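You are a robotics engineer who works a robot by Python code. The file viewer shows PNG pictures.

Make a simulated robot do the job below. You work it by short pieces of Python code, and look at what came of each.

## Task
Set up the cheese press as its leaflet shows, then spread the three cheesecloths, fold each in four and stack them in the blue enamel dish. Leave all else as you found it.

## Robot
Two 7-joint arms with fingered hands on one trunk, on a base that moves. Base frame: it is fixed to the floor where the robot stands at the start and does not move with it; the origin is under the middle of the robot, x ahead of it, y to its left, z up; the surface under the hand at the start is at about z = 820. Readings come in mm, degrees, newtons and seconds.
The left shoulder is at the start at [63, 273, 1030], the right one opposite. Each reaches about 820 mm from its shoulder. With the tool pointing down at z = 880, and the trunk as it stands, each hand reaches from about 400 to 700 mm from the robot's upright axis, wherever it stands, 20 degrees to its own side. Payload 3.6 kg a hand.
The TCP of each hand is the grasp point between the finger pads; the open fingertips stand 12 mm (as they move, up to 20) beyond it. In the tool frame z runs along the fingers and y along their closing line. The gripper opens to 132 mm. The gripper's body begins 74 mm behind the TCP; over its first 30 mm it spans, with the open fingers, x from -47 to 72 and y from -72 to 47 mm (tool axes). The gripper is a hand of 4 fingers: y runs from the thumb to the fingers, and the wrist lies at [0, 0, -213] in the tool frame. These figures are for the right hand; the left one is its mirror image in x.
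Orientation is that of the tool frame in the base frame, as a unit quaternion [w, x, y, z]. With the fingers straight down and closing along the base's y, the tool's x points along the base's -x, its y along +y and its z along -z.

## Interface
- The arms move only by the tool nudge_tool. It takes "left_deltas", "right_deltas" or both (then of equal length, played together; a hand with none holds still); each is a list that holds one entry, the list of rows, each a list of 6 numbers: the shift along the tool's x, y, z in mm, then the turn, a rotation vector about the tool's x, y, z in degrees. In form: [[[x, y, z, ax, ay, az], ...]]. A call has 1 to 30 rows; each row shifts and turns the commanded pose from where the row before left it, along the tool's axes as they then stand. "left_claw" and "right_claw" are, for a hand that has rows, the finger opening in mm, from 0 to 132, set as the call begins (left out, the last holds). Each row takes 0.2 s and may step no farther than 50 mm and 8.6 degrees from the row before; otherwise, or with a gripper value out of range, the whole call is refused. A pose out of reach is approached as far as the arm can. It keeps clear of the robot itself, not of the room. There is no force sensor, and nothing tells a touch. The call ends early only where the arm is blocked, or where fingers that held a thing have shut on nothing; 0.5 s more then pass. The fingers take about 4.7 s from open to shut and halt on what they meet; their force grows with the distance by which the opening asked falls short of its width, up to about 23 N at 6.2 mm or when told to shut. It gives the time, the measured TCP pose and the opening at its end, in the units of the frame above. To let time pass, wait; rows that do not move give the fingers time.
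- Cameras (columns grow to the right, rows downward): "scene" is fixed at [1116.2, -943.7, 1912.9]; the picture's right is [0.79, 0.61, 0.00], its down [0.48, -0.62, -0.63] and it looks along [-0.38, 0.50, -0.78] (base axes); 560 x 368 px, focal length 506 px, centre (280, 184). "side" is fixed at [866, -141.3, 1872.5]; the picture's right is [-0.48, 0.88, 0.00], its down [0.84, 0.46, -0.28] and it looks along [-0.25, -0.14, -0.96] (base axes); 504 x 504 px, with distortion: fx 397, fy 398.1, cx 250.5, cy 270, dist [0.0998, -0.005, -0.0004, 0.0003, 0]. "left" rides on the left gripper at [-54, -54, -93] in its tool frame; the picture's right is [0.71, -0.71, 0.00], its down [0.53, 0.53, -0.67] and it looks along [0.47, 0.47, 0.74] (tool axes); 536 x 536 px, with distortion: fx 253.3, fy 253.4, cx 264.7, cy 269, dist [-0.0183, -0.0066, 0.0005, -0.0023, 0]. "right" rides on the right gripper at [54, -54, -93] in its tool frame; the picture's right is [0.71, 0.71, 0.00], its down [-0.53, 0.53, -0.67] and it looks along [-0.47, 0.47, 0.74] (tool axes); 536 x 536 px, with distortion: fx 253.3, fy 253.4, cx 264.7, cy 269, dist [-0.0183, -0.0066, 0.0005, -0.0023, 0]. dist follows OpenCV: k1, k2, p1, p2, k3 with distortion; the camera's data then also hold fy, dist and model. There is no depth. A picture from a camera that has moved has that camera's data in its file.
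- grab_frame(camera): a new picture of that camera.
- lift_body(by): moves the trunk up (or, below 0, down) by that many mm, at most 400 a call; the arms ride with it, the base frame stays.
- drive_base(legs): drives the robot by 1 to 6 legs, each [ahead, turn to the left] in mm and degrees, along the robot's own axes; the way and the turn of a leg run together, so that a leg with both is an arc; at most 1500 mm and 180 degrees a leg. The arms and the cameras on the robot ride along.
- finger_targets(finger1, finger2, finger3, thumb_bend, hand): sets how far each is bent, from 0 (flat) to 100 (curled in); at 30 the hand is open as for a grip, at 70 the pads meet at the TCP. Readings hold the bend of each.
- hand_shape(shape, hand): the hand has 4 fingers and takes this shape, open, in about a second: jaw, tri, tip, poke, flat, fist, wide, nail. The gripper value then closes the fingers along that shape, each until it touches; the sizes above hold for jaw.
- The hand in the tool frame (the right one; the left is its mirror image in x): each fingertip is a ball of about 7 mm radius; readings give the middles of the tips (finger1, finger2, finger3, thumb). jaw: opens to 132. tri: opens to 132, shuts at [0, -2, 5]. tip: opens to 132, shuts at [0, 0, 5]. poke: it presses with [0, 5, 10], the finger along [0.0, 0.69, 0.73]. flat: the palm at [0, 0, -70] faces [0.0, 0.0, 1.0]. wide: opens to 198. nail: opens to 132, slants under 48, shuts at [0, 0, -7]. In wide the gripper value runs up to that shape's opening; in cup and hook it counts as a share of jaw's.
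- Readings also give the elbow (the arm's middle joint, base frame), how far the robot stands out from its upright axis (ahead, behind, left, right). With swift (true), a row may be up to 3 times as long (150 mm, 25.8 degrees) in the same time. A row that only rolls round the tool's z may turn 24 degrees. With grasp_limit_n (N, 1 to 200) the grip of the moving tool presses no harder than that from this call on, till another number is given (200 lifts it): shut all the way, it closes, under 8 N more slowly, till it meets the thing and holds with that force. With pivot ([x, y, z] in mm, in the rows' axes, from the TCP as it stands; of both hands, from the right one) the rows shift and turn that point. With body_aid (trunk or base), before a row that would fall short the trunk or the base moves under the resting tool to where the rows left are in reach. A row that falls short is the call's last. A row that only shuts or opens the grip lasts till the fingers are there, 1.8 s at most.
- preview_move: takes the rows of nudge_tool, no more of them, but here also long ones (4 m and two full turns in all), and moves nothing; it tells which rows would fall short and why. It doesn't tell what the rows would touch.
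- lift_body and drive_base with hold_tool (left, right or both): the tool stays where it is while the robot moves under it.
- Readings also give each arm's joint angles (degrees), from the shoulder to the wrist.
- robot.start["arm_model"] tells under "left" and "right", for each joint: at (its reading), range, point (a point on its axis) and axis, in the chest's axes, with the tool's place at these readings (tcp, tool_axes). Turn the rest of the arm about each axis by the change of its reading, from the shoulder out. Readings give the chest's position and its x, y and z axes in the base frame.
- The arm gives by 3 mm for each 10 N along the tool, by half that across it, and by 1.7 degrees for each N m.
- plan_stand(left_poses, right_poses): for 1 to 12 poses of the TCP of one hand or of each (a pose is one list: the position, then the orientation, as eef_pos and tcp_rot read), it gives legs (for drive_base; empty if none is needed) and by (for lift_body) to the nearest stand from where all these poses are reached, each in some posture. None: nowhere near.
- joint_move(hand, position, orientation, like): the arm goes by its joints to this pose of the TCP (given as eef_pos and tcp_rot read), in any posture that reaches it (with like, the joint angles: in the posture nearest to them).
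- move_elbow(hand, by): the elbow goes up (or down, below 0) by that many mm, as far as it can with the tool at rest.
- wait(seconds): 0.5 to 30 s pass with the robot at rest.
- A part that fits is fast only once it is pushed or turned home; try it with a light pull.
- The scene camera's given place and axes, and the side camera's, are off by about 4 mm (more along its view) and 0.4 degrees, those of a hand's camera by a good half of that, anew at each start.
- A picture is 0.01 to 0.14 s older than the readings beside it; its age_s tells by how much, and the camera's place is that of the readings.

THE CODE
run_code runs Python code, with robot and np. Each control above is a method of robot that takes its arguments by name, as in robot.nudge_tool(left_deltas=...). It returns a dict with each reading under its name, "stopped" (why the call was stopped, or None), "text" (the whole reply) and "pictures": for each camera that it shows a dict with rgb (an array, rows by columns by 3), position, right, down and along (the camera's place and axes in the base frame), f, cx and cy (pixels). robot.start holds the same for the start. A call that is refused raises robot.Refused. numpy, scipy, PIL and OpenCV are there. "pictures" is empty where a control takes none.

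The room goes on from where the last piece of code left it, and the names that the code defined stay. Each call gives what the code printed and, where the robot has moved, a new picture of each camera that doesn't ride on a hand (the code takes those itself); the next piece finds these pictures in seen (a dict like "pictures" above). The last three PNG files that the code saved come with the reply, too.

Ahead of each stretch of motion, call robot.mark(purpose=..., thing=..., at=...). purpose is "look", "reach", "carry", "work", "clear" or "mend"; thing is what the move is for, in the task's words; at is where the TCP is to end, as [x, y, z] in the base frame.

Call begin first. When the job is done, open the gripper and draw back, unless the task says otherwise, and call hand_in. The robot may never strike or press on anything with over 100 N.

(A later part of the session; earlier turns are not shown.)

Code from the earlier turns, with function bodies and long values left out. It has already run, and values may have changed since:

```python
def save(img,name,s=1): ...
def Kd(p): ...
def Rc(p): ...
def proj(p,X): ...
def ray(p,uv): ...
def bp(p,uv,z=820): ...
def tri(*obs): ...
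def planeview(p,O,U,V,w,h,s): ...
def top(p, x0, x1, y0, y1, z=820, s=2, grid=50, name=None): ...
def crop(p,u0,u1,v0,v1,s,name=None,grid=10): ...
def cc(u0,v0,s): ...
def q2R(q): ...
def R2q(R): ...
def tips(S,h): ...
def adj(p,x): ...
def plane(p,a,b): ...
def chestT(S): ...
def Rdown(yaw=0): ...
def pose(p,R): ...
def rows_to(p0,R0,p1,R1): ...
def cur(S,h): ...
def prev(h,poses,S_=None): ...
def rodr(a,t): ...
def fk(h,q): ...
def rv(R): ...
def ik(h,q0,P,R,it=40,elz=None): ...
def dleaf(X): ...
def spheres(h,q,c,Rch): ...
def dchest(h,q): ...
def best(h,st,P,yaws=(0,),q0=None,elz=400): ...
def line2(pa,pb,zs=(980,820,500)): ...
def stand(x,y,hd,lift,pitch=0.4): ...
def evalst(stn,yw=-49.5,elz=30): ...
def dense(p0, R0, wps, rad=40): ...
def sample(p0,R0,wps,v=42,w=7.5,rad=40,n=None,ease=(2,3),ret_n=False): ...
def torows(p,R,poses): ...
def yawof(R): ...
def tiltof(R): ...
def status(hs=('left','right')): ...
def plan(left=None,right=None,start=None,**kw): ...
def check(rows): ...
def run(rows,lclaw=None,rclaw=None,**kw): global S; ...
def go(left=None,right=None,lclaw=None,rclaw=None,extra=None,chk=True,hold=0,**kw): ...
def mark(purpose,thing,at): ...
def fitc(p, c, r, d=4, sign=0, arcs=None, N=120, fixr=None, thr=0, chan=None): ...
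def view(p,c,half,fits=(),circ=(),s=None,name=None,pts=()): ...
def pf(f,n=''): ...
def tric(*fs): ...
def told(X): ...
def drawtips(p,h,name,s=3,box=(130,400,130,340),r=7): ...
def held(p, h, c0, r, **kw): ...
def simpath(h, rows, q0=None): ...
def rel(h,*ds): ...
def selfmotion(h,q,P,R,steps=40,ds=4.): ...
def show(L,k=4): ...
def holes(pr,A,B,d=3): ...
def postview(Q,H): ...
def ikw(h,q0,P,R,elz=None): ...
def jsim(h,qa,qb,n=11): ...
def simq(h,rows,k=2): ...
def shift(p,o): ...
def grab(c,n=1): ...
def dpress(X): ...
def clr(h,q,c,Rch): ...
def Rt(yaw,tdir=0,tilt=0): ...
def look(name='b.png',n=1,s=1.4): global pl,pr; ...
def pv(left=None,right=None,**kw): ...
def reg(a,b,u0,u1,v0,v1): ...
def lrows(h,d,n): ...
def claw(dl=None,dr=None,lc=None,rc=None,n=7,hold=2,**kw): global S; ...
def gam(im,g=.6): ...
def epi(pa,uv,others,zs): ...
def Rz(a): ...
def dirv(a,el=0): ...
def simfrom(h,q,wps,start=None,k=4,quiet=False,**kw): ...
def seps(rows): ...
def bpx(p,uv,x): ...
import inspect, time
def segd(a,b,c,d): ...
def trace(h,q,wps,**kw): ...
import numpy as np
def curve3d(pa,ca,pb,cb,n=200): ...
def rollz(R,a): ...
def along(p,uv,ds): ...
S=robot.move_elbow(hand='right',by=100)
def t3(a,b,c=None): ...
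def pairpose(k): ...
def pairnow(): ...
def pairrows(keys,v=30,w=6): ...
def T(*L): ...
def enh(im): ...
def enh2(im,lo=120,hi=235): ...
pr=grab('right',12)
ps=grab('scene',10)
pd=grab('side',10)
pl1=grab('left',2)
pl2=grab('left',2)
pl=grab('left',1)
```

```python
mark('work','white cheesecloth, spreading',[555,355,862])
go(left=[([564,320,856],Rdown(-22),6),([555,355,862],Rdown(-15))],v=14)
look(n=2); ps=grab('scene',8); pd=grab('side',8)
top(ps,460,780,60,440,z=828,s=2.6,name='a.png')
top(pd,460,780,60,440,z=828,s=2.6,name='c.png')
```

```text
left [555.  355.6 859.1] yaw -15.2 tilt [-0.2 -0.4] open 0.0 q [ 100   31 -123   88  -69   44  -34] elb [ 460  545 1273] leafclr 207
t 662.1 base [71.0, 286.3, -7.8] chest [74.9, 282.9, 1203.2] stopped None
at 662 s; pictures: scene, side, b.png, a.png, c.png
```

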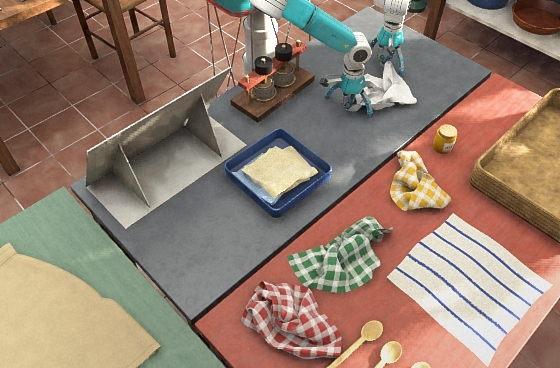

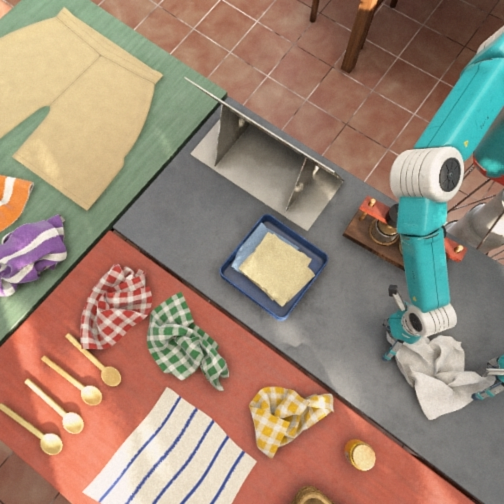

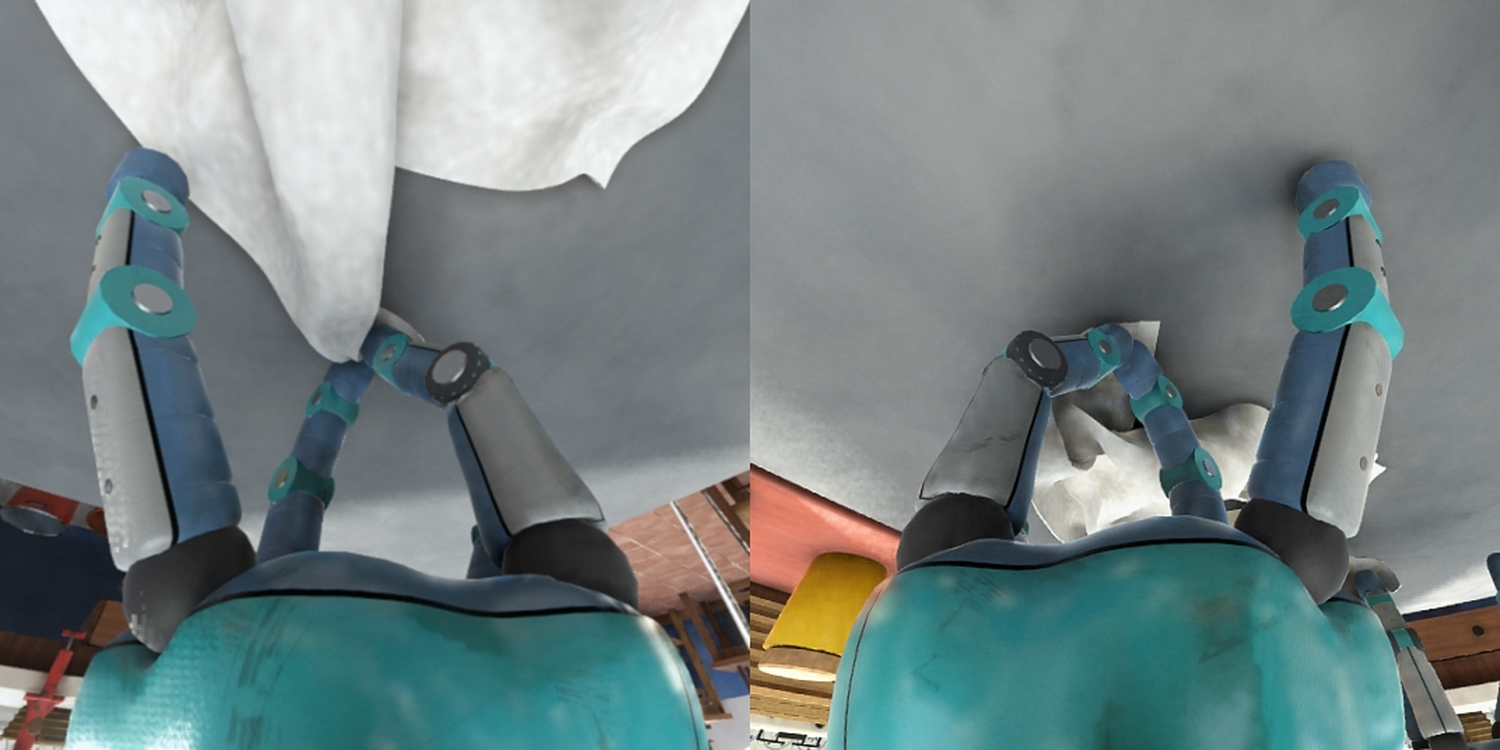

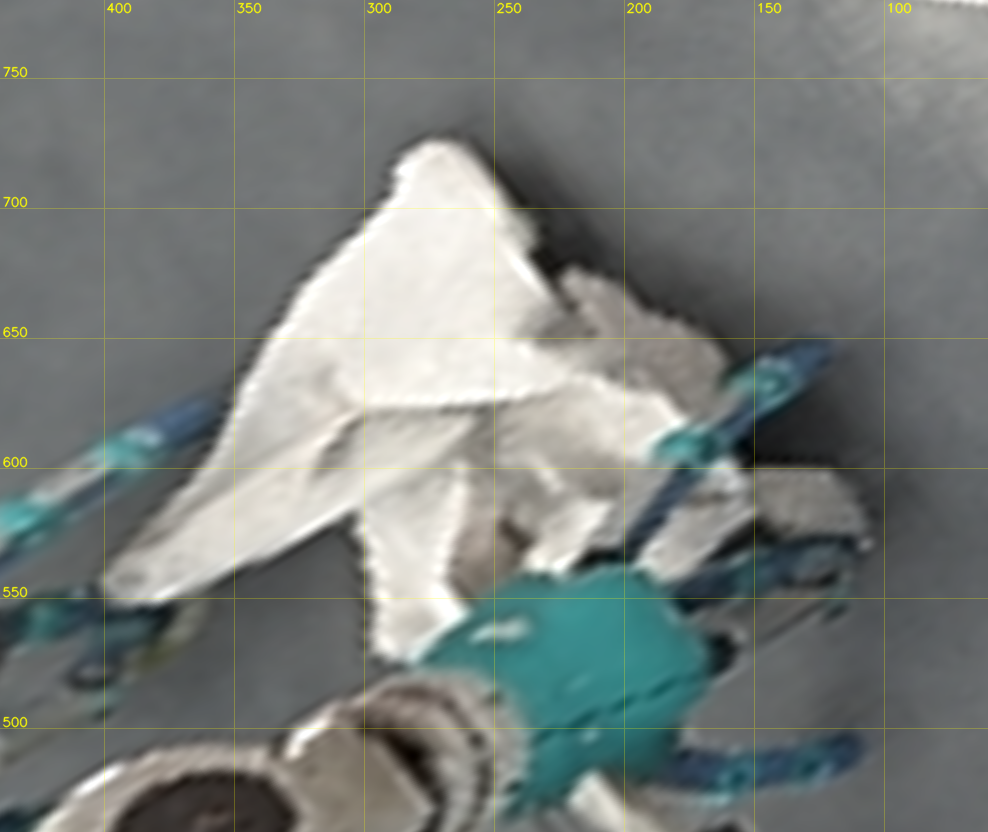

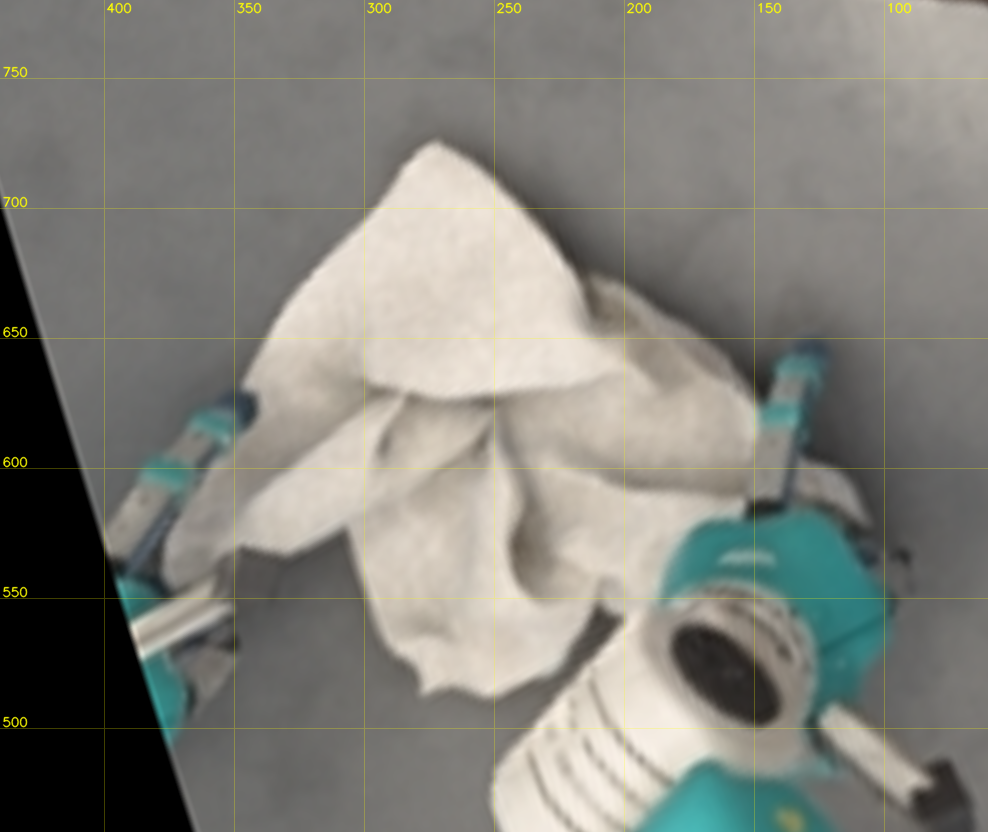

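```python
mark('work','white cheesecloth, spreading',[570,415,856])
go(left=[([570,415,856],Rdown(15))],v=14)
look(n=2); ps=grab('scene',8); pd=grab('side',8)
top(ps,440,800,60,480,z=828,s=2.4,name='a.png')
top(pd,440,800,60,480,z=828,s=2.4,name='c.png')
```

```text
left [570.  414.3 856.5] yaw 15.2 tilt [0.2 0.1] open 0.0 q [ 100   37 -127   90  -69   42  -10] elb [ 457  582 1280] leafclr 260
t 663.8 base [71.0, 286.3, -7.8] chest [74.9, 283.2, 1202.1] stopped None
at 664 s; pictures: scene, side, b.png, a.png, c.png
```

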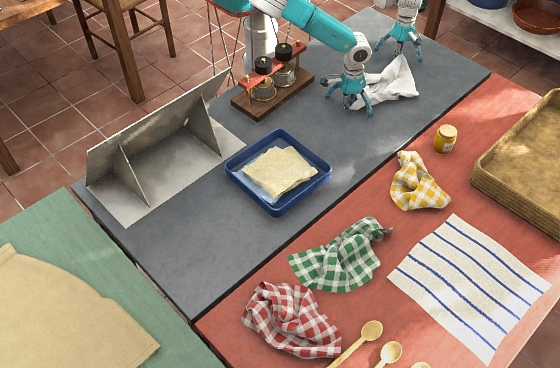

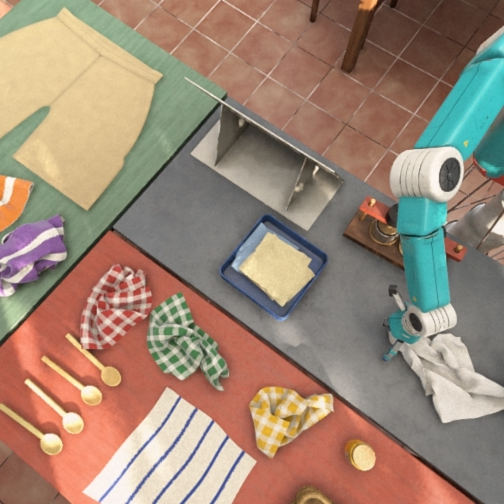

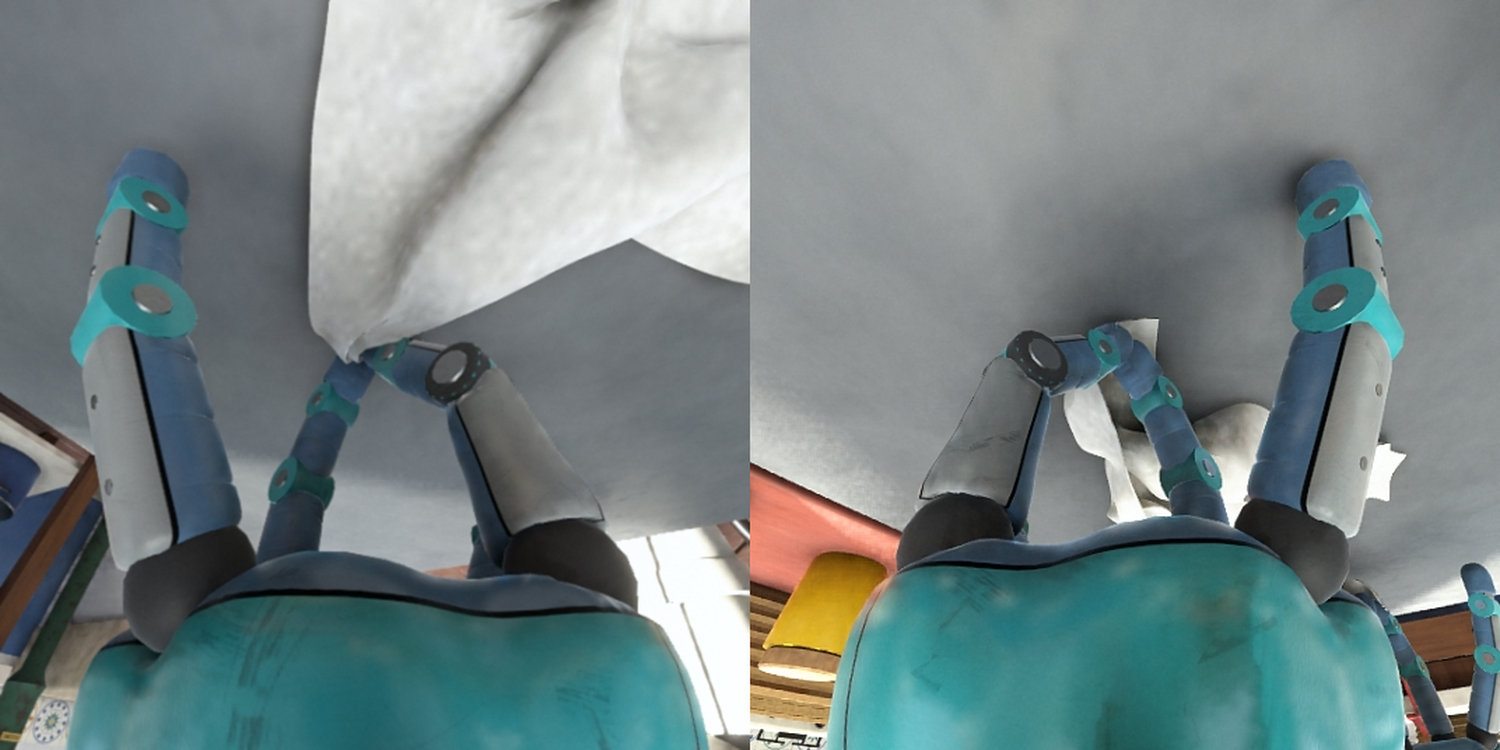

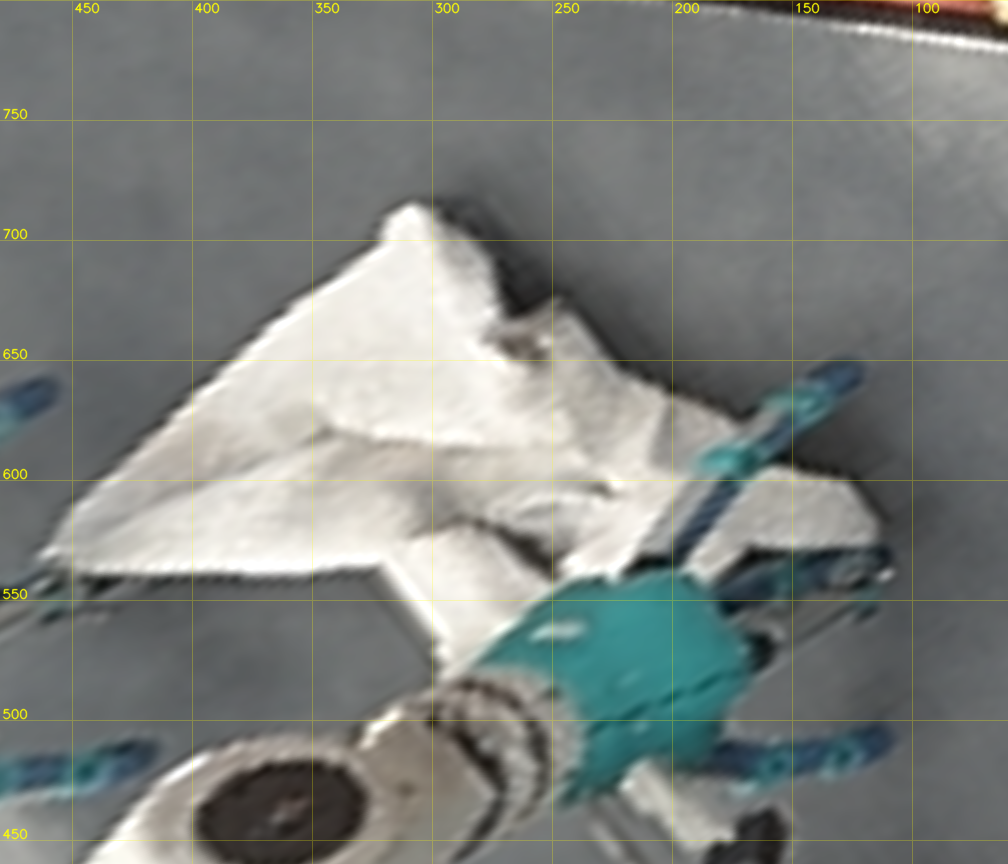

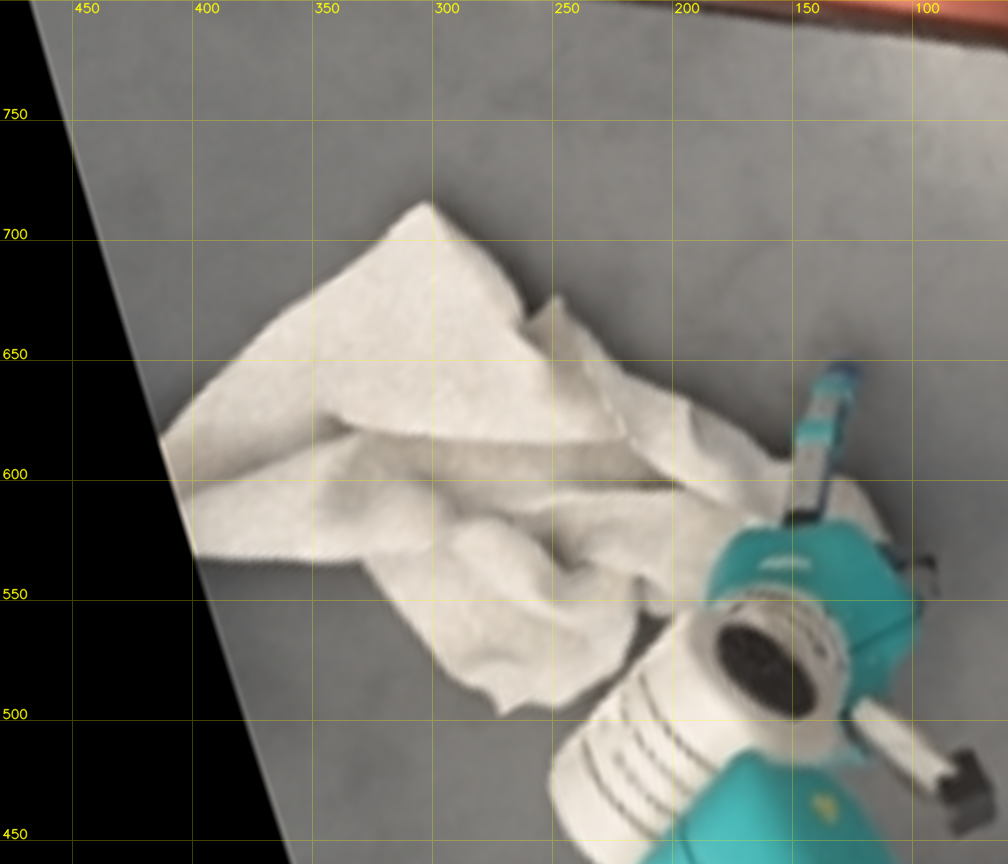

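```python
mark('work','white cheesecloth, spreading',[575,447,852])
go(left=[([575,447,852],Rdown(25))],v=10)
look(n=2); ps=grab('scene',8); pd=grab('side',8)
top(ps,440,800,80,500,z=828,s=2.4,name='a.png')
top(pd,440,800,80,500,z=828,s=2.4,name='c.png')
```

```text
left [575.6 446.9 851.6] yaw 24.8 tilt [-0.   0.2] open 0.0 q [  97   42 -126   90  -71   43   -4] elb [ 454  611 1272] leafclr 290
t 665.4 base [71.0, 286.3, -7.8] chest [74.8, 283.2, 1202.4] stopped None
at 665 s; pictures: scene, side, b.png, a.png, c.png
```

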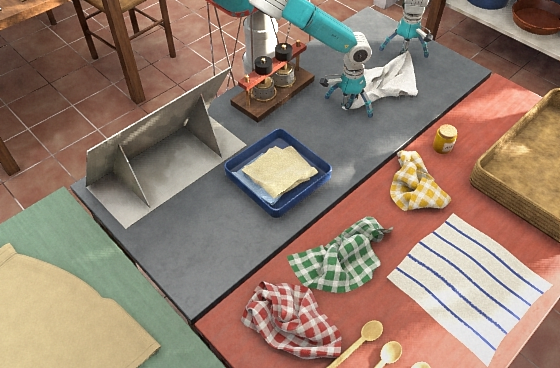

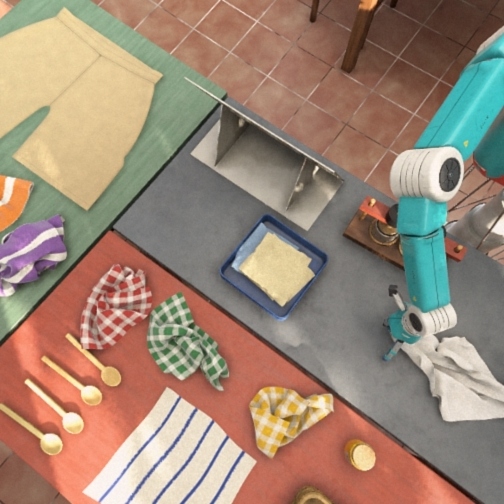

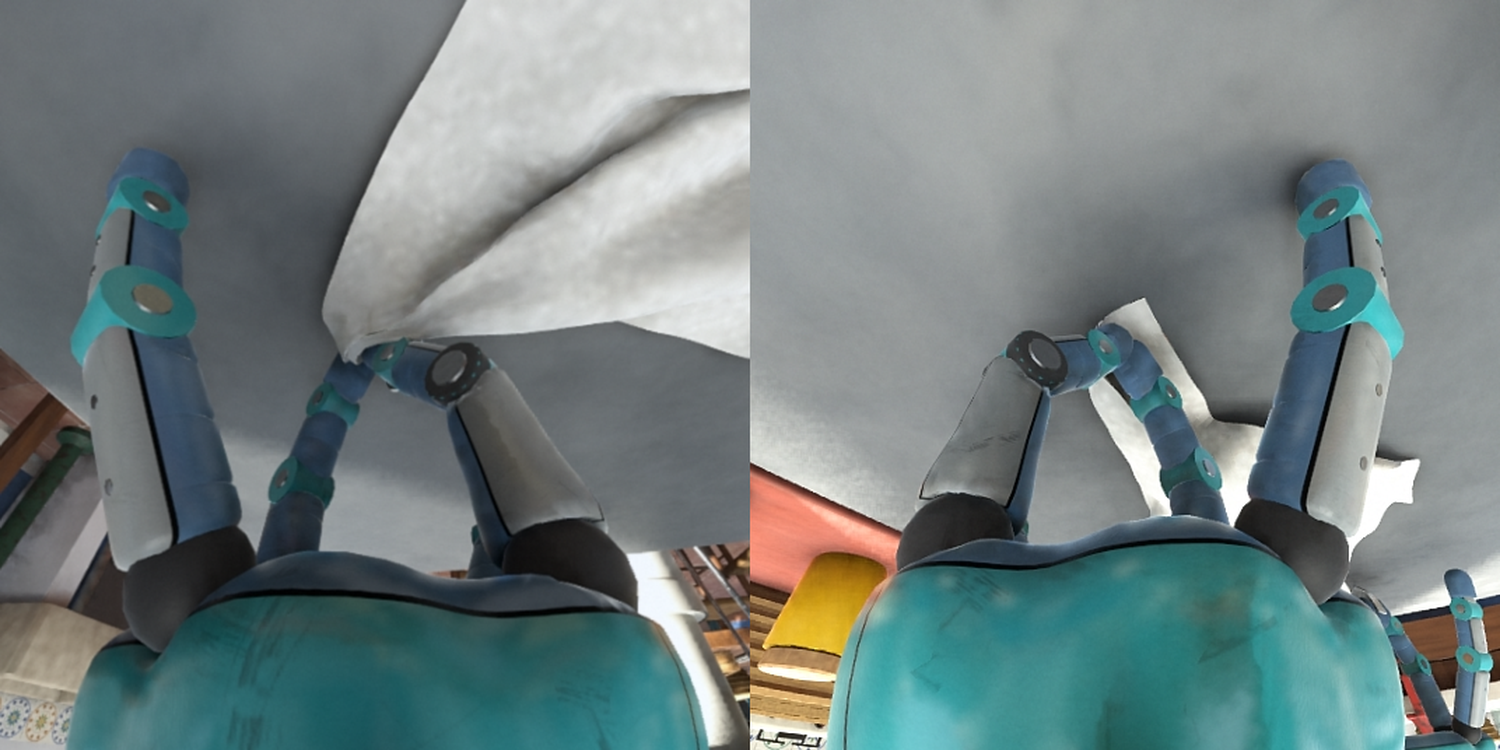

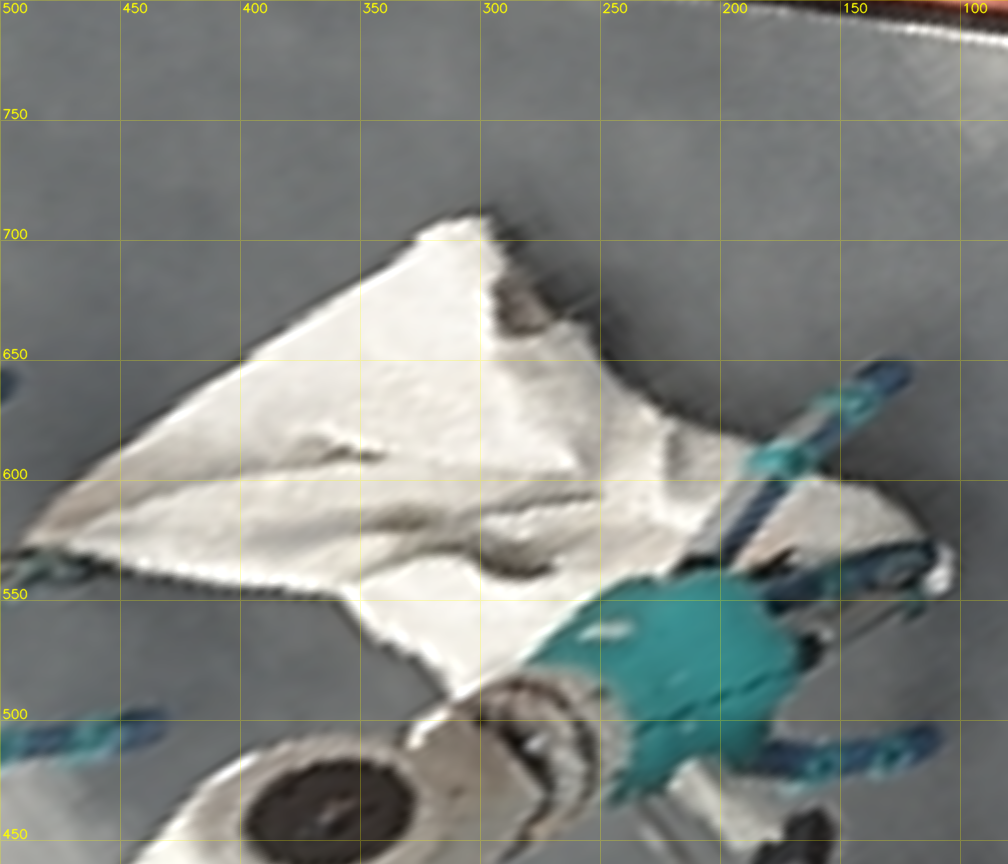

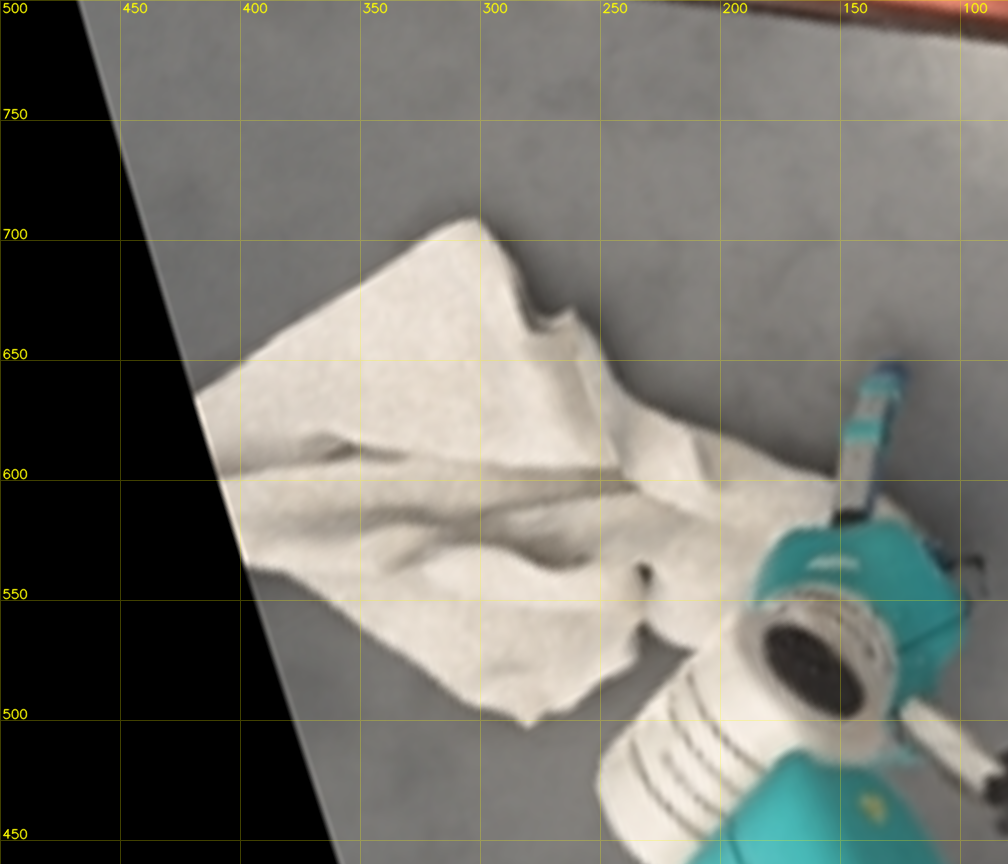

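```python
wps=[([555,135,890],Rdown(5),25),([505,272,900],Rdown(0))]
print(simfrom('right',S['right_joint angles'],wps+[([510,282,832],Rdown(0))],k=2))
rows=pv(right=wps,v=30)
if check(rows)[0]:
    mark('reach','white cheesecloth corner',[505,272,900])
    run(rows,rclaw=46);status(['right'])
    look(n=8); ps=grab('scene',8); pd=grab('side',8)
    crop(pr,130,400,100,380,4,'a.png',grid=10)
    top(pr,460,620,190,390,z=830,s=5,grid=20,name='c.png')
```

```text
[563 124 846] [  93   22 -115   69  111  -53  -46] [ 388  -37 1224] 114 0
[546 160 892] [ 100   22 -113   76  113  -55  -39] [ 387  -25 1261] 97 0
[520 230 897] [ 103   14 -112   75  114  -55  -28] [ 387   24 1264] 70 0
[508 277 863] [ 100    4 -112   67  114  -55  -24] [ 384   68 1232] 69 0
[510 282 832] [  96    1 -114   62  113  -54  -26] [ 381   78 1205] 73 0
(array([  96.01517977,    0.83129766, -113.84176756,   61.77712941,
        112.85560155,  -54.03270628,  -26.01940148]), 65, 0)
9 every row is in reach
right [504.9 272.3 900.4] yaw -0.1 tilt [-0.3  0. ] open 47.0 q [ 104    8 -111   73  115  -56  -23] elb [ 383   56 1264] leafclr 67
t 667.6 base [71.0, 286.3, -7.8] chest [74.8, 283.2, 1203.4] stopped None
at 668 s; pictures: scene, side, b.png, a.png, c.png
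```

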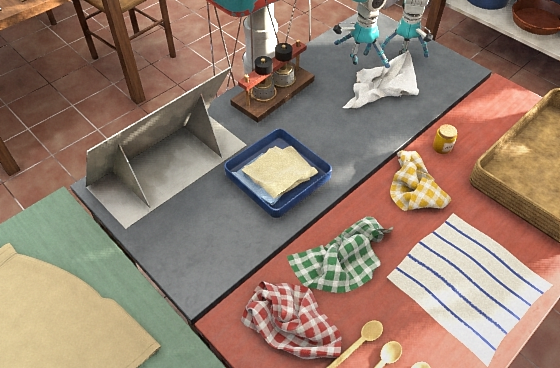

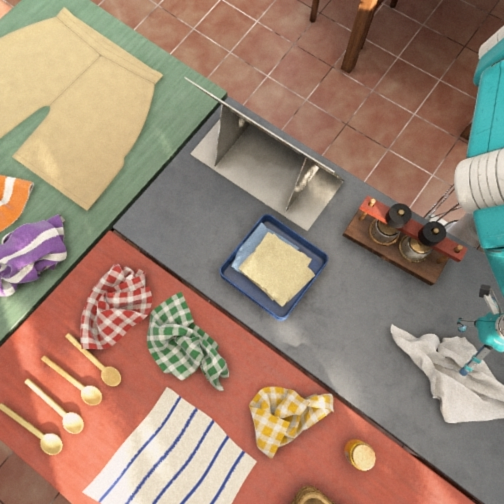

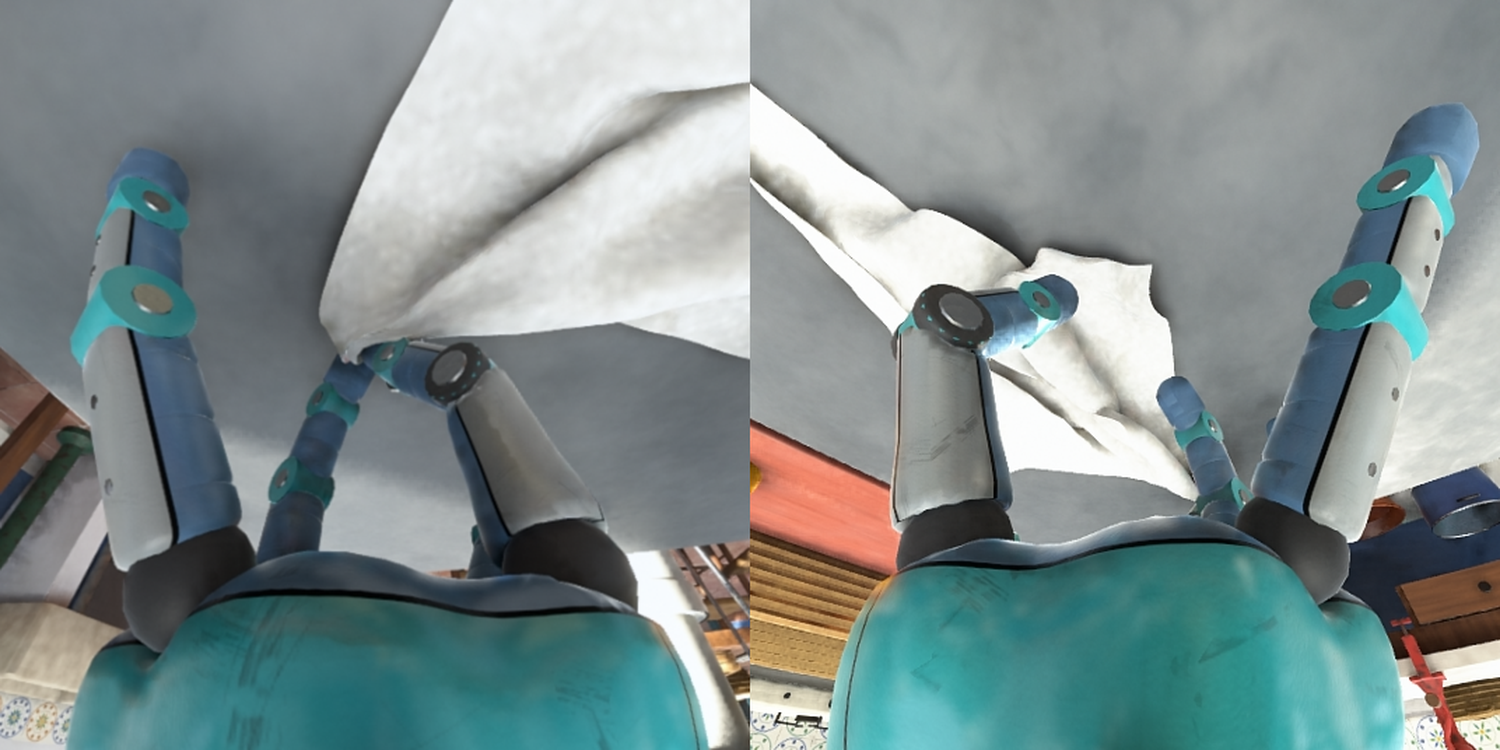

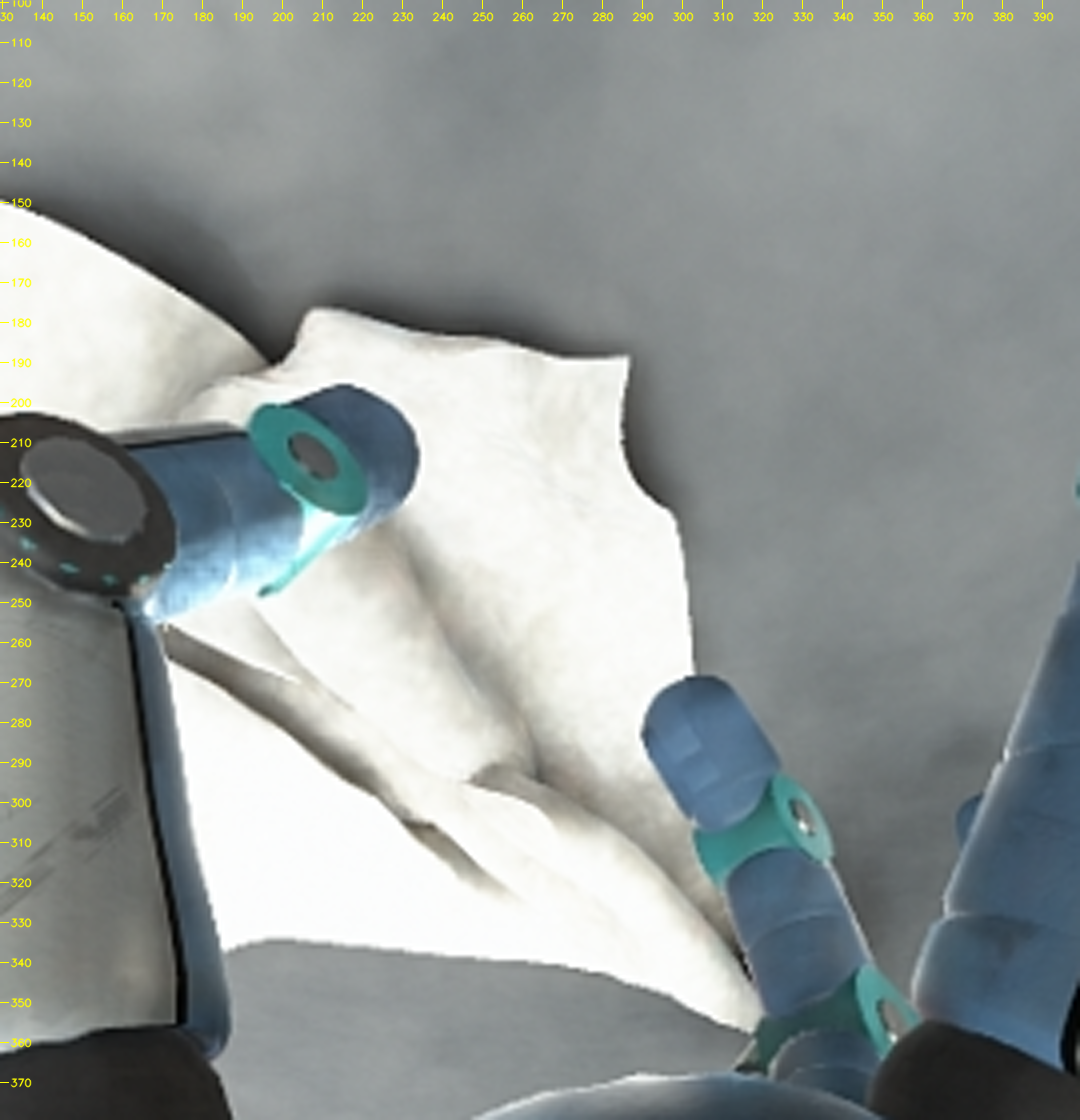

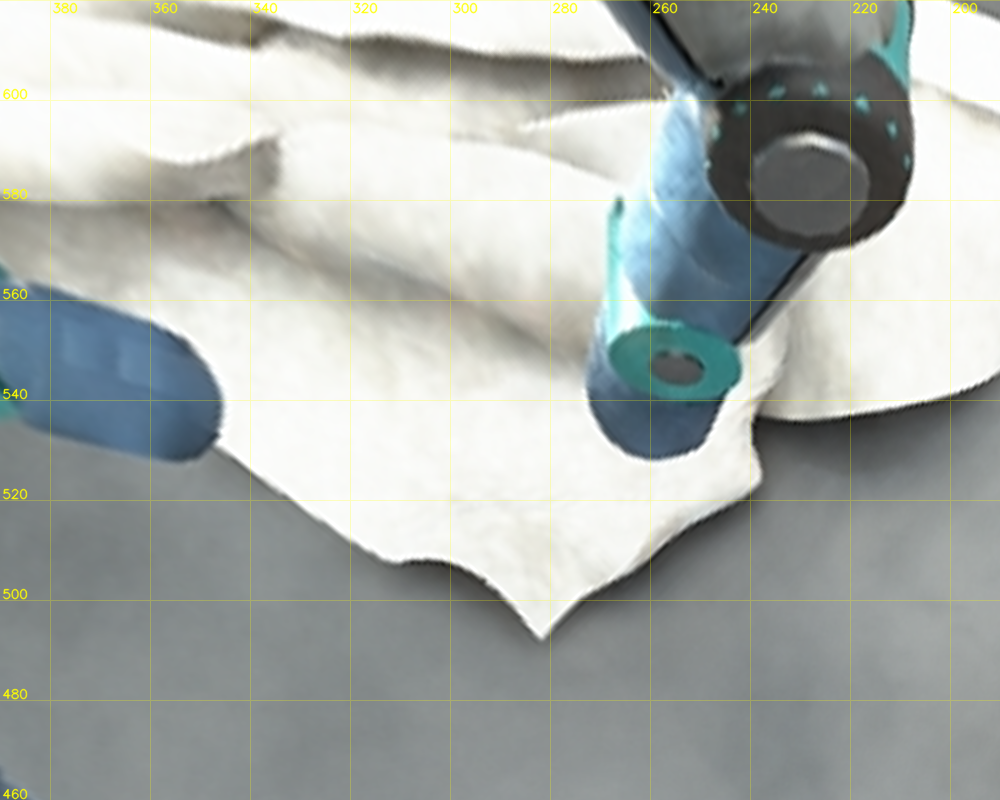

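```python
wps=[([526,300,875],Rdown(-35),12),([526,300,831.5],Rdown(-35))]
rows=pv(right=wps,v=18)
if check(rows)[0]:
    mark('reach','white cheesecloth corner',[526,300,832])
    run(rows,rclaw=40);status(['right'])
    p1=grab('right',2)
    claw(dr=[0,0,0],rc=0,n=1,hold=0)
    pr=grab('right',1)
    save(np.hstack([crop(p,130,430,100,400,2.5) for p in (p1,pr)]),'b.png')
```

```text
10 every row is in reach
right [526.6 300.2 833.3] yaw -34.8 tilt [-0.1  0.1] open 40.6 q [  92   -3 -108   51  109  -60    5] elb [ 374   93 1181] leafclr 108
t 670.1 base [71.0, 286.3, -7.8] chest [74.5, 283.0, 1203.0] stopped None
right [527.3 301.  835.8] yaw -34.9 tilt [0.1 0.4] open 0.0 q [  92   -3 -108   52  109  -60    5] elb [ 375   92 1183] leafclr 110
t 672.6 base [71.0, 286.3, -7.8] chest [74.3, 283.1, 1202.9] stopped None
at 673 s; pictures: scene, side, b.png
```

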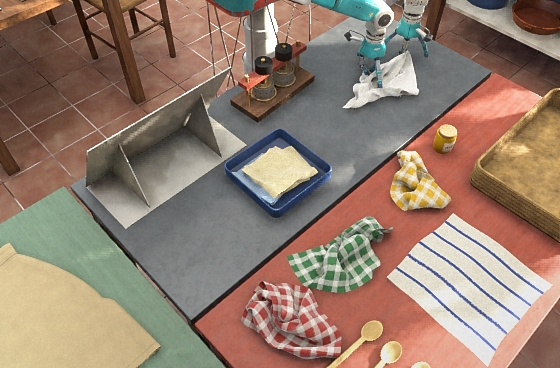

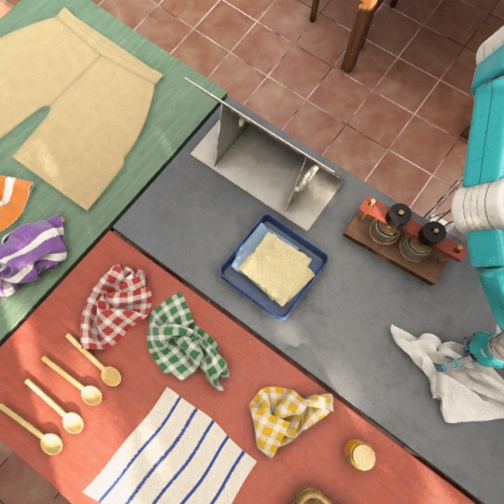

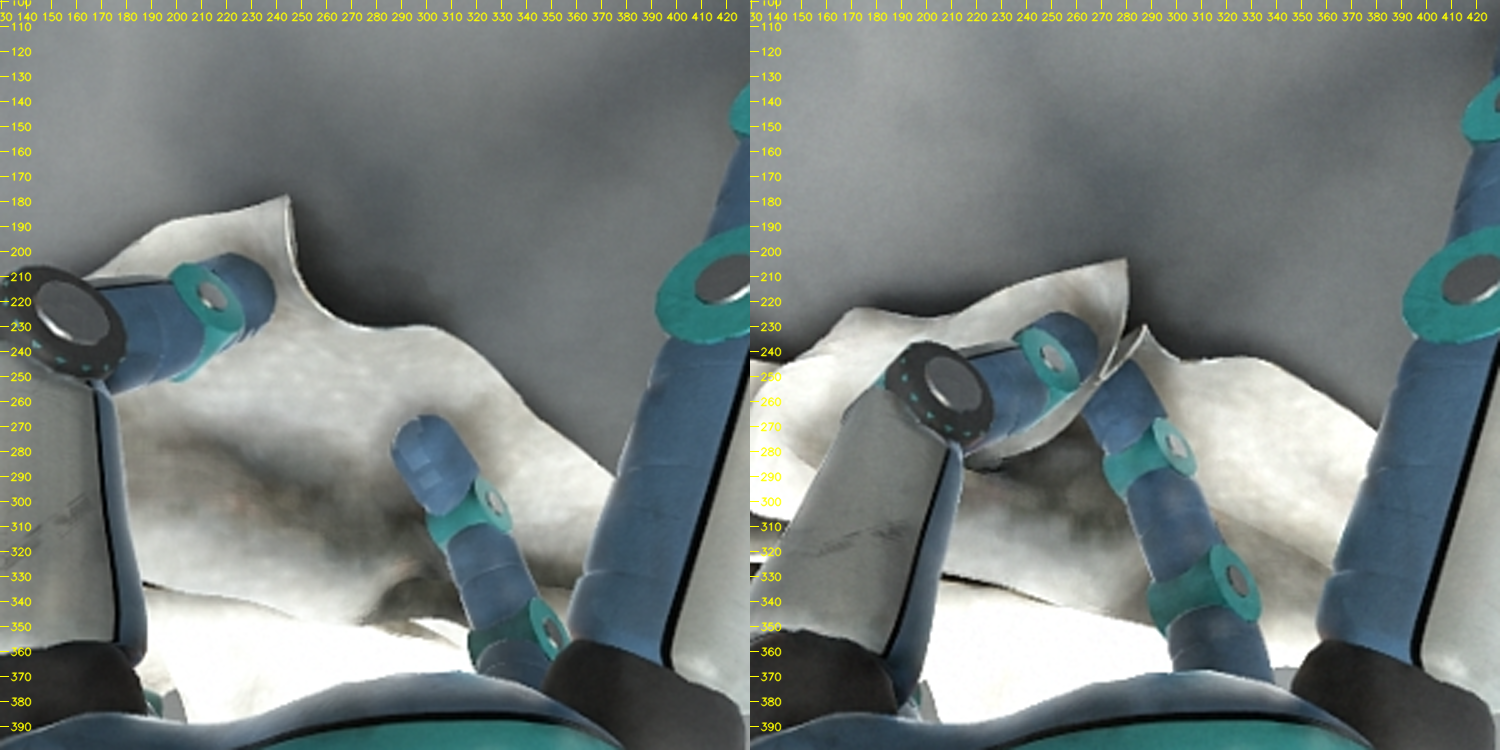

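```python
print(np.round(pairnow(),1))
K=pairnow()
rows=pairrows([(565,368,900,-12,172,4,25,-10),(620,345,1020,-4,190,14,0,-3),(688,330,1140,0,192,27,-15,0)],v=30)
print(len(rows['left']),check(rows),seps(rows))
simq('left',rows['left'],4);simq('right',rows['right'],4)
if check(rows)[0]:
    mark('work','white cheesecloth, spreading',[688,426,1140])
    run(rows);status()
    look(n=2); pd=grab('side',4); ps=grab('scene',6)
    crop(ps,360,500,0,130,8,'a.png')
```

```text
[ 5.508e+02  3.740e+02  8.441e+02 -1.780e+01  1.534e+02 -1.000e-01
  4.270e+01 -1.710e+01]
22 (True, 'every row is in reach') [155. 157. 161. 164. 167. 170. 173. 175. 178. 181. 183. 185. 187. 189.
 190. 190. 191. 191. 192. 192. 192. 192.]
[574 448 847] [  96   42 -126   90  -72   42   -4] [ 455  610 1268] 290 0
[579 452 881] [ 100   46 -126   94  -74   42  -10] [ 447  623 1293] 294 0
[590 451 927] [ 106   49 -125   98  -75   44  -16] [ 436  635 1323] 301 0
[612 445 985] [ 111   52 -123   98  -75   48  -24] [ 423  640 1352] 316 0
[ 642  436 1053] [ 117   53 -120   96  -75   52  -33] [ 409  638 1380] 345 0
[ 684  427 1132] [ 122   52 -118   89  -76   56  -42] [ 398  629 1403] 391 0
[ 688  426 1140] [ 122   52 -118   88  -77   56  -43] [ 397  627 1404] 396 0
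[528 300 847] [  93   -2 -107   52  110  -61    4] [ 375   91 1190] 113 0
[539 289 881] [  97    2 -106   58  108  -62   -2] [ 381   77 1218] 103 0
[560 276 927] [ 102    7 -104   62  107  -63   -9] [ 383   61 1250] 110 0
[593 258 985] [ 106   11 -102   63  107  -65  -19] [ 382   46 1283] 147 0
[ 633  245 1053] [ 111   14 -100   59  106  -67  -29] [ 376   40 1312] 208 0
[ 683  235 1132] [114  14 -98  49 105 -67 -40] [ 368   48 1332] 256 0
[ 688  234 1140] [115  14 -98  47 105 -67 -41] [ 368   50 1334] 257 0
left [ 688.1  424.4 1140.3] yaw -16.6 tilt [27.1 -0.6] open 0.0 q [ 123   52 -117   89  -76   56  -43] elb [ 397  629 1406] leafclr 397
right [ 686.9  236.1 1137.1] yaw 0.4 tilt [26.9  0.1] open 0.0 q [115  14 -98  48 104 -67 -40] elb [ 368   49 1335] leafclr 258
t 677.5 base [71.0, 286.3, -7.8] chest [74.8, 283.1, 1203.4] stopped None
at 679 s; pictures: scene, side, b.png, a.png
```

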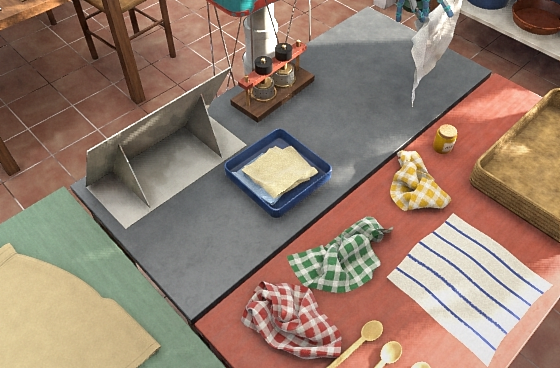

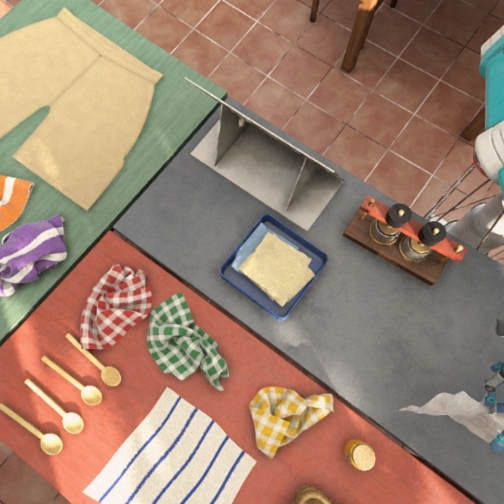

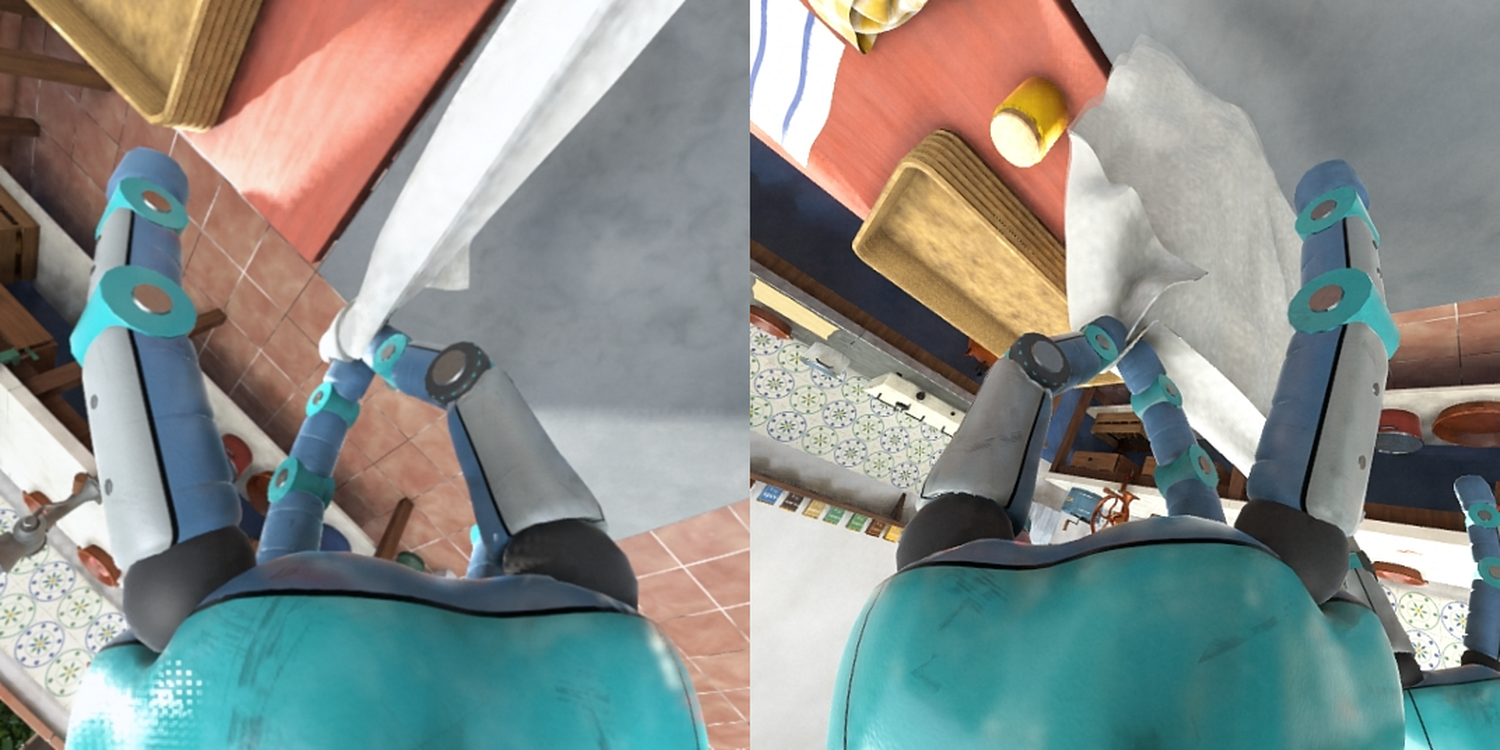

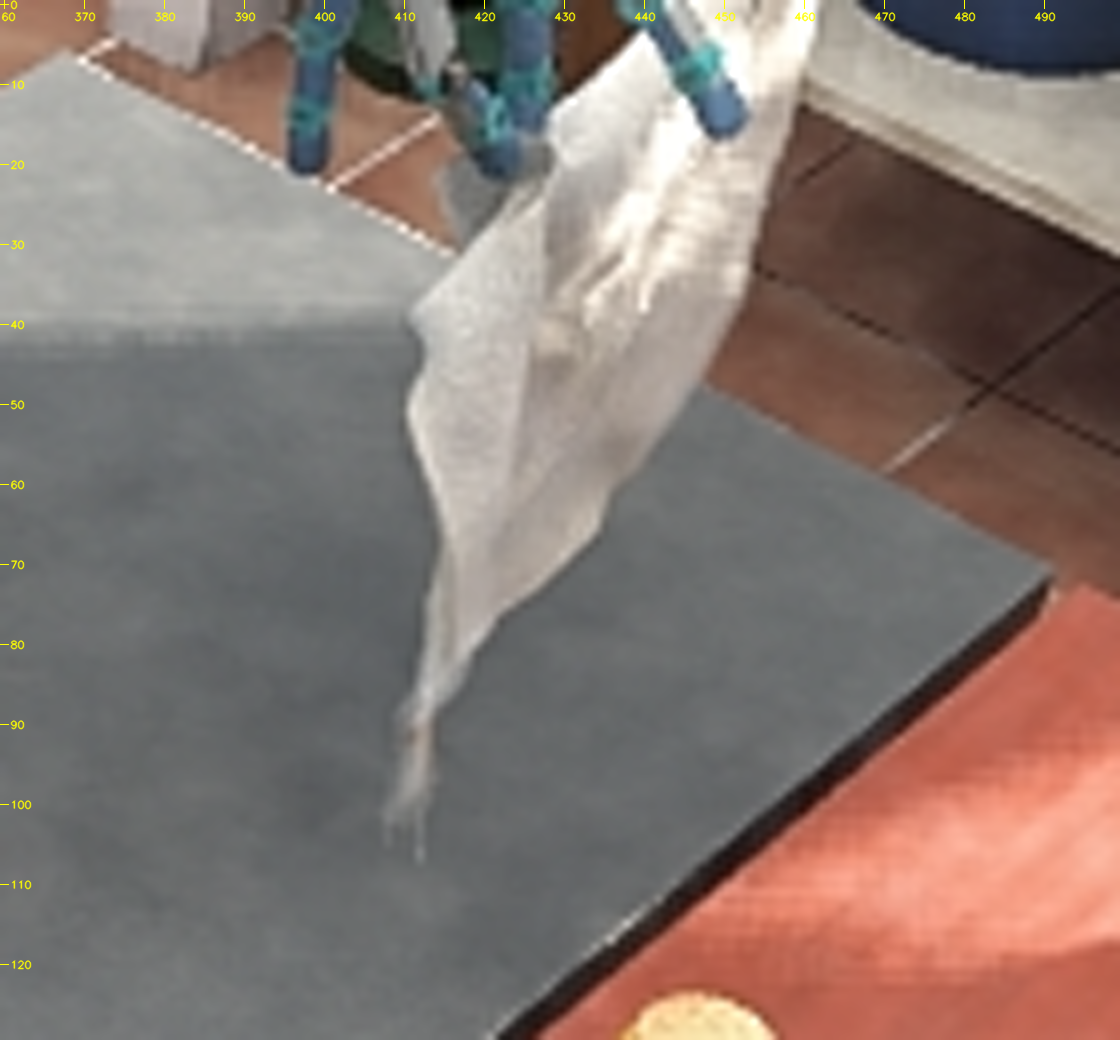

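```python
time.sleep(2.5)
look(n=1); pd=grab('side',2); ps=grab('scene',2)
crop(ps,380,480,0,125,8,'a.png')
crop(pd,385,504,365,465,8,'c.png')
```

```text
at 680 s; pictures: b.png, a.png, c.png
```

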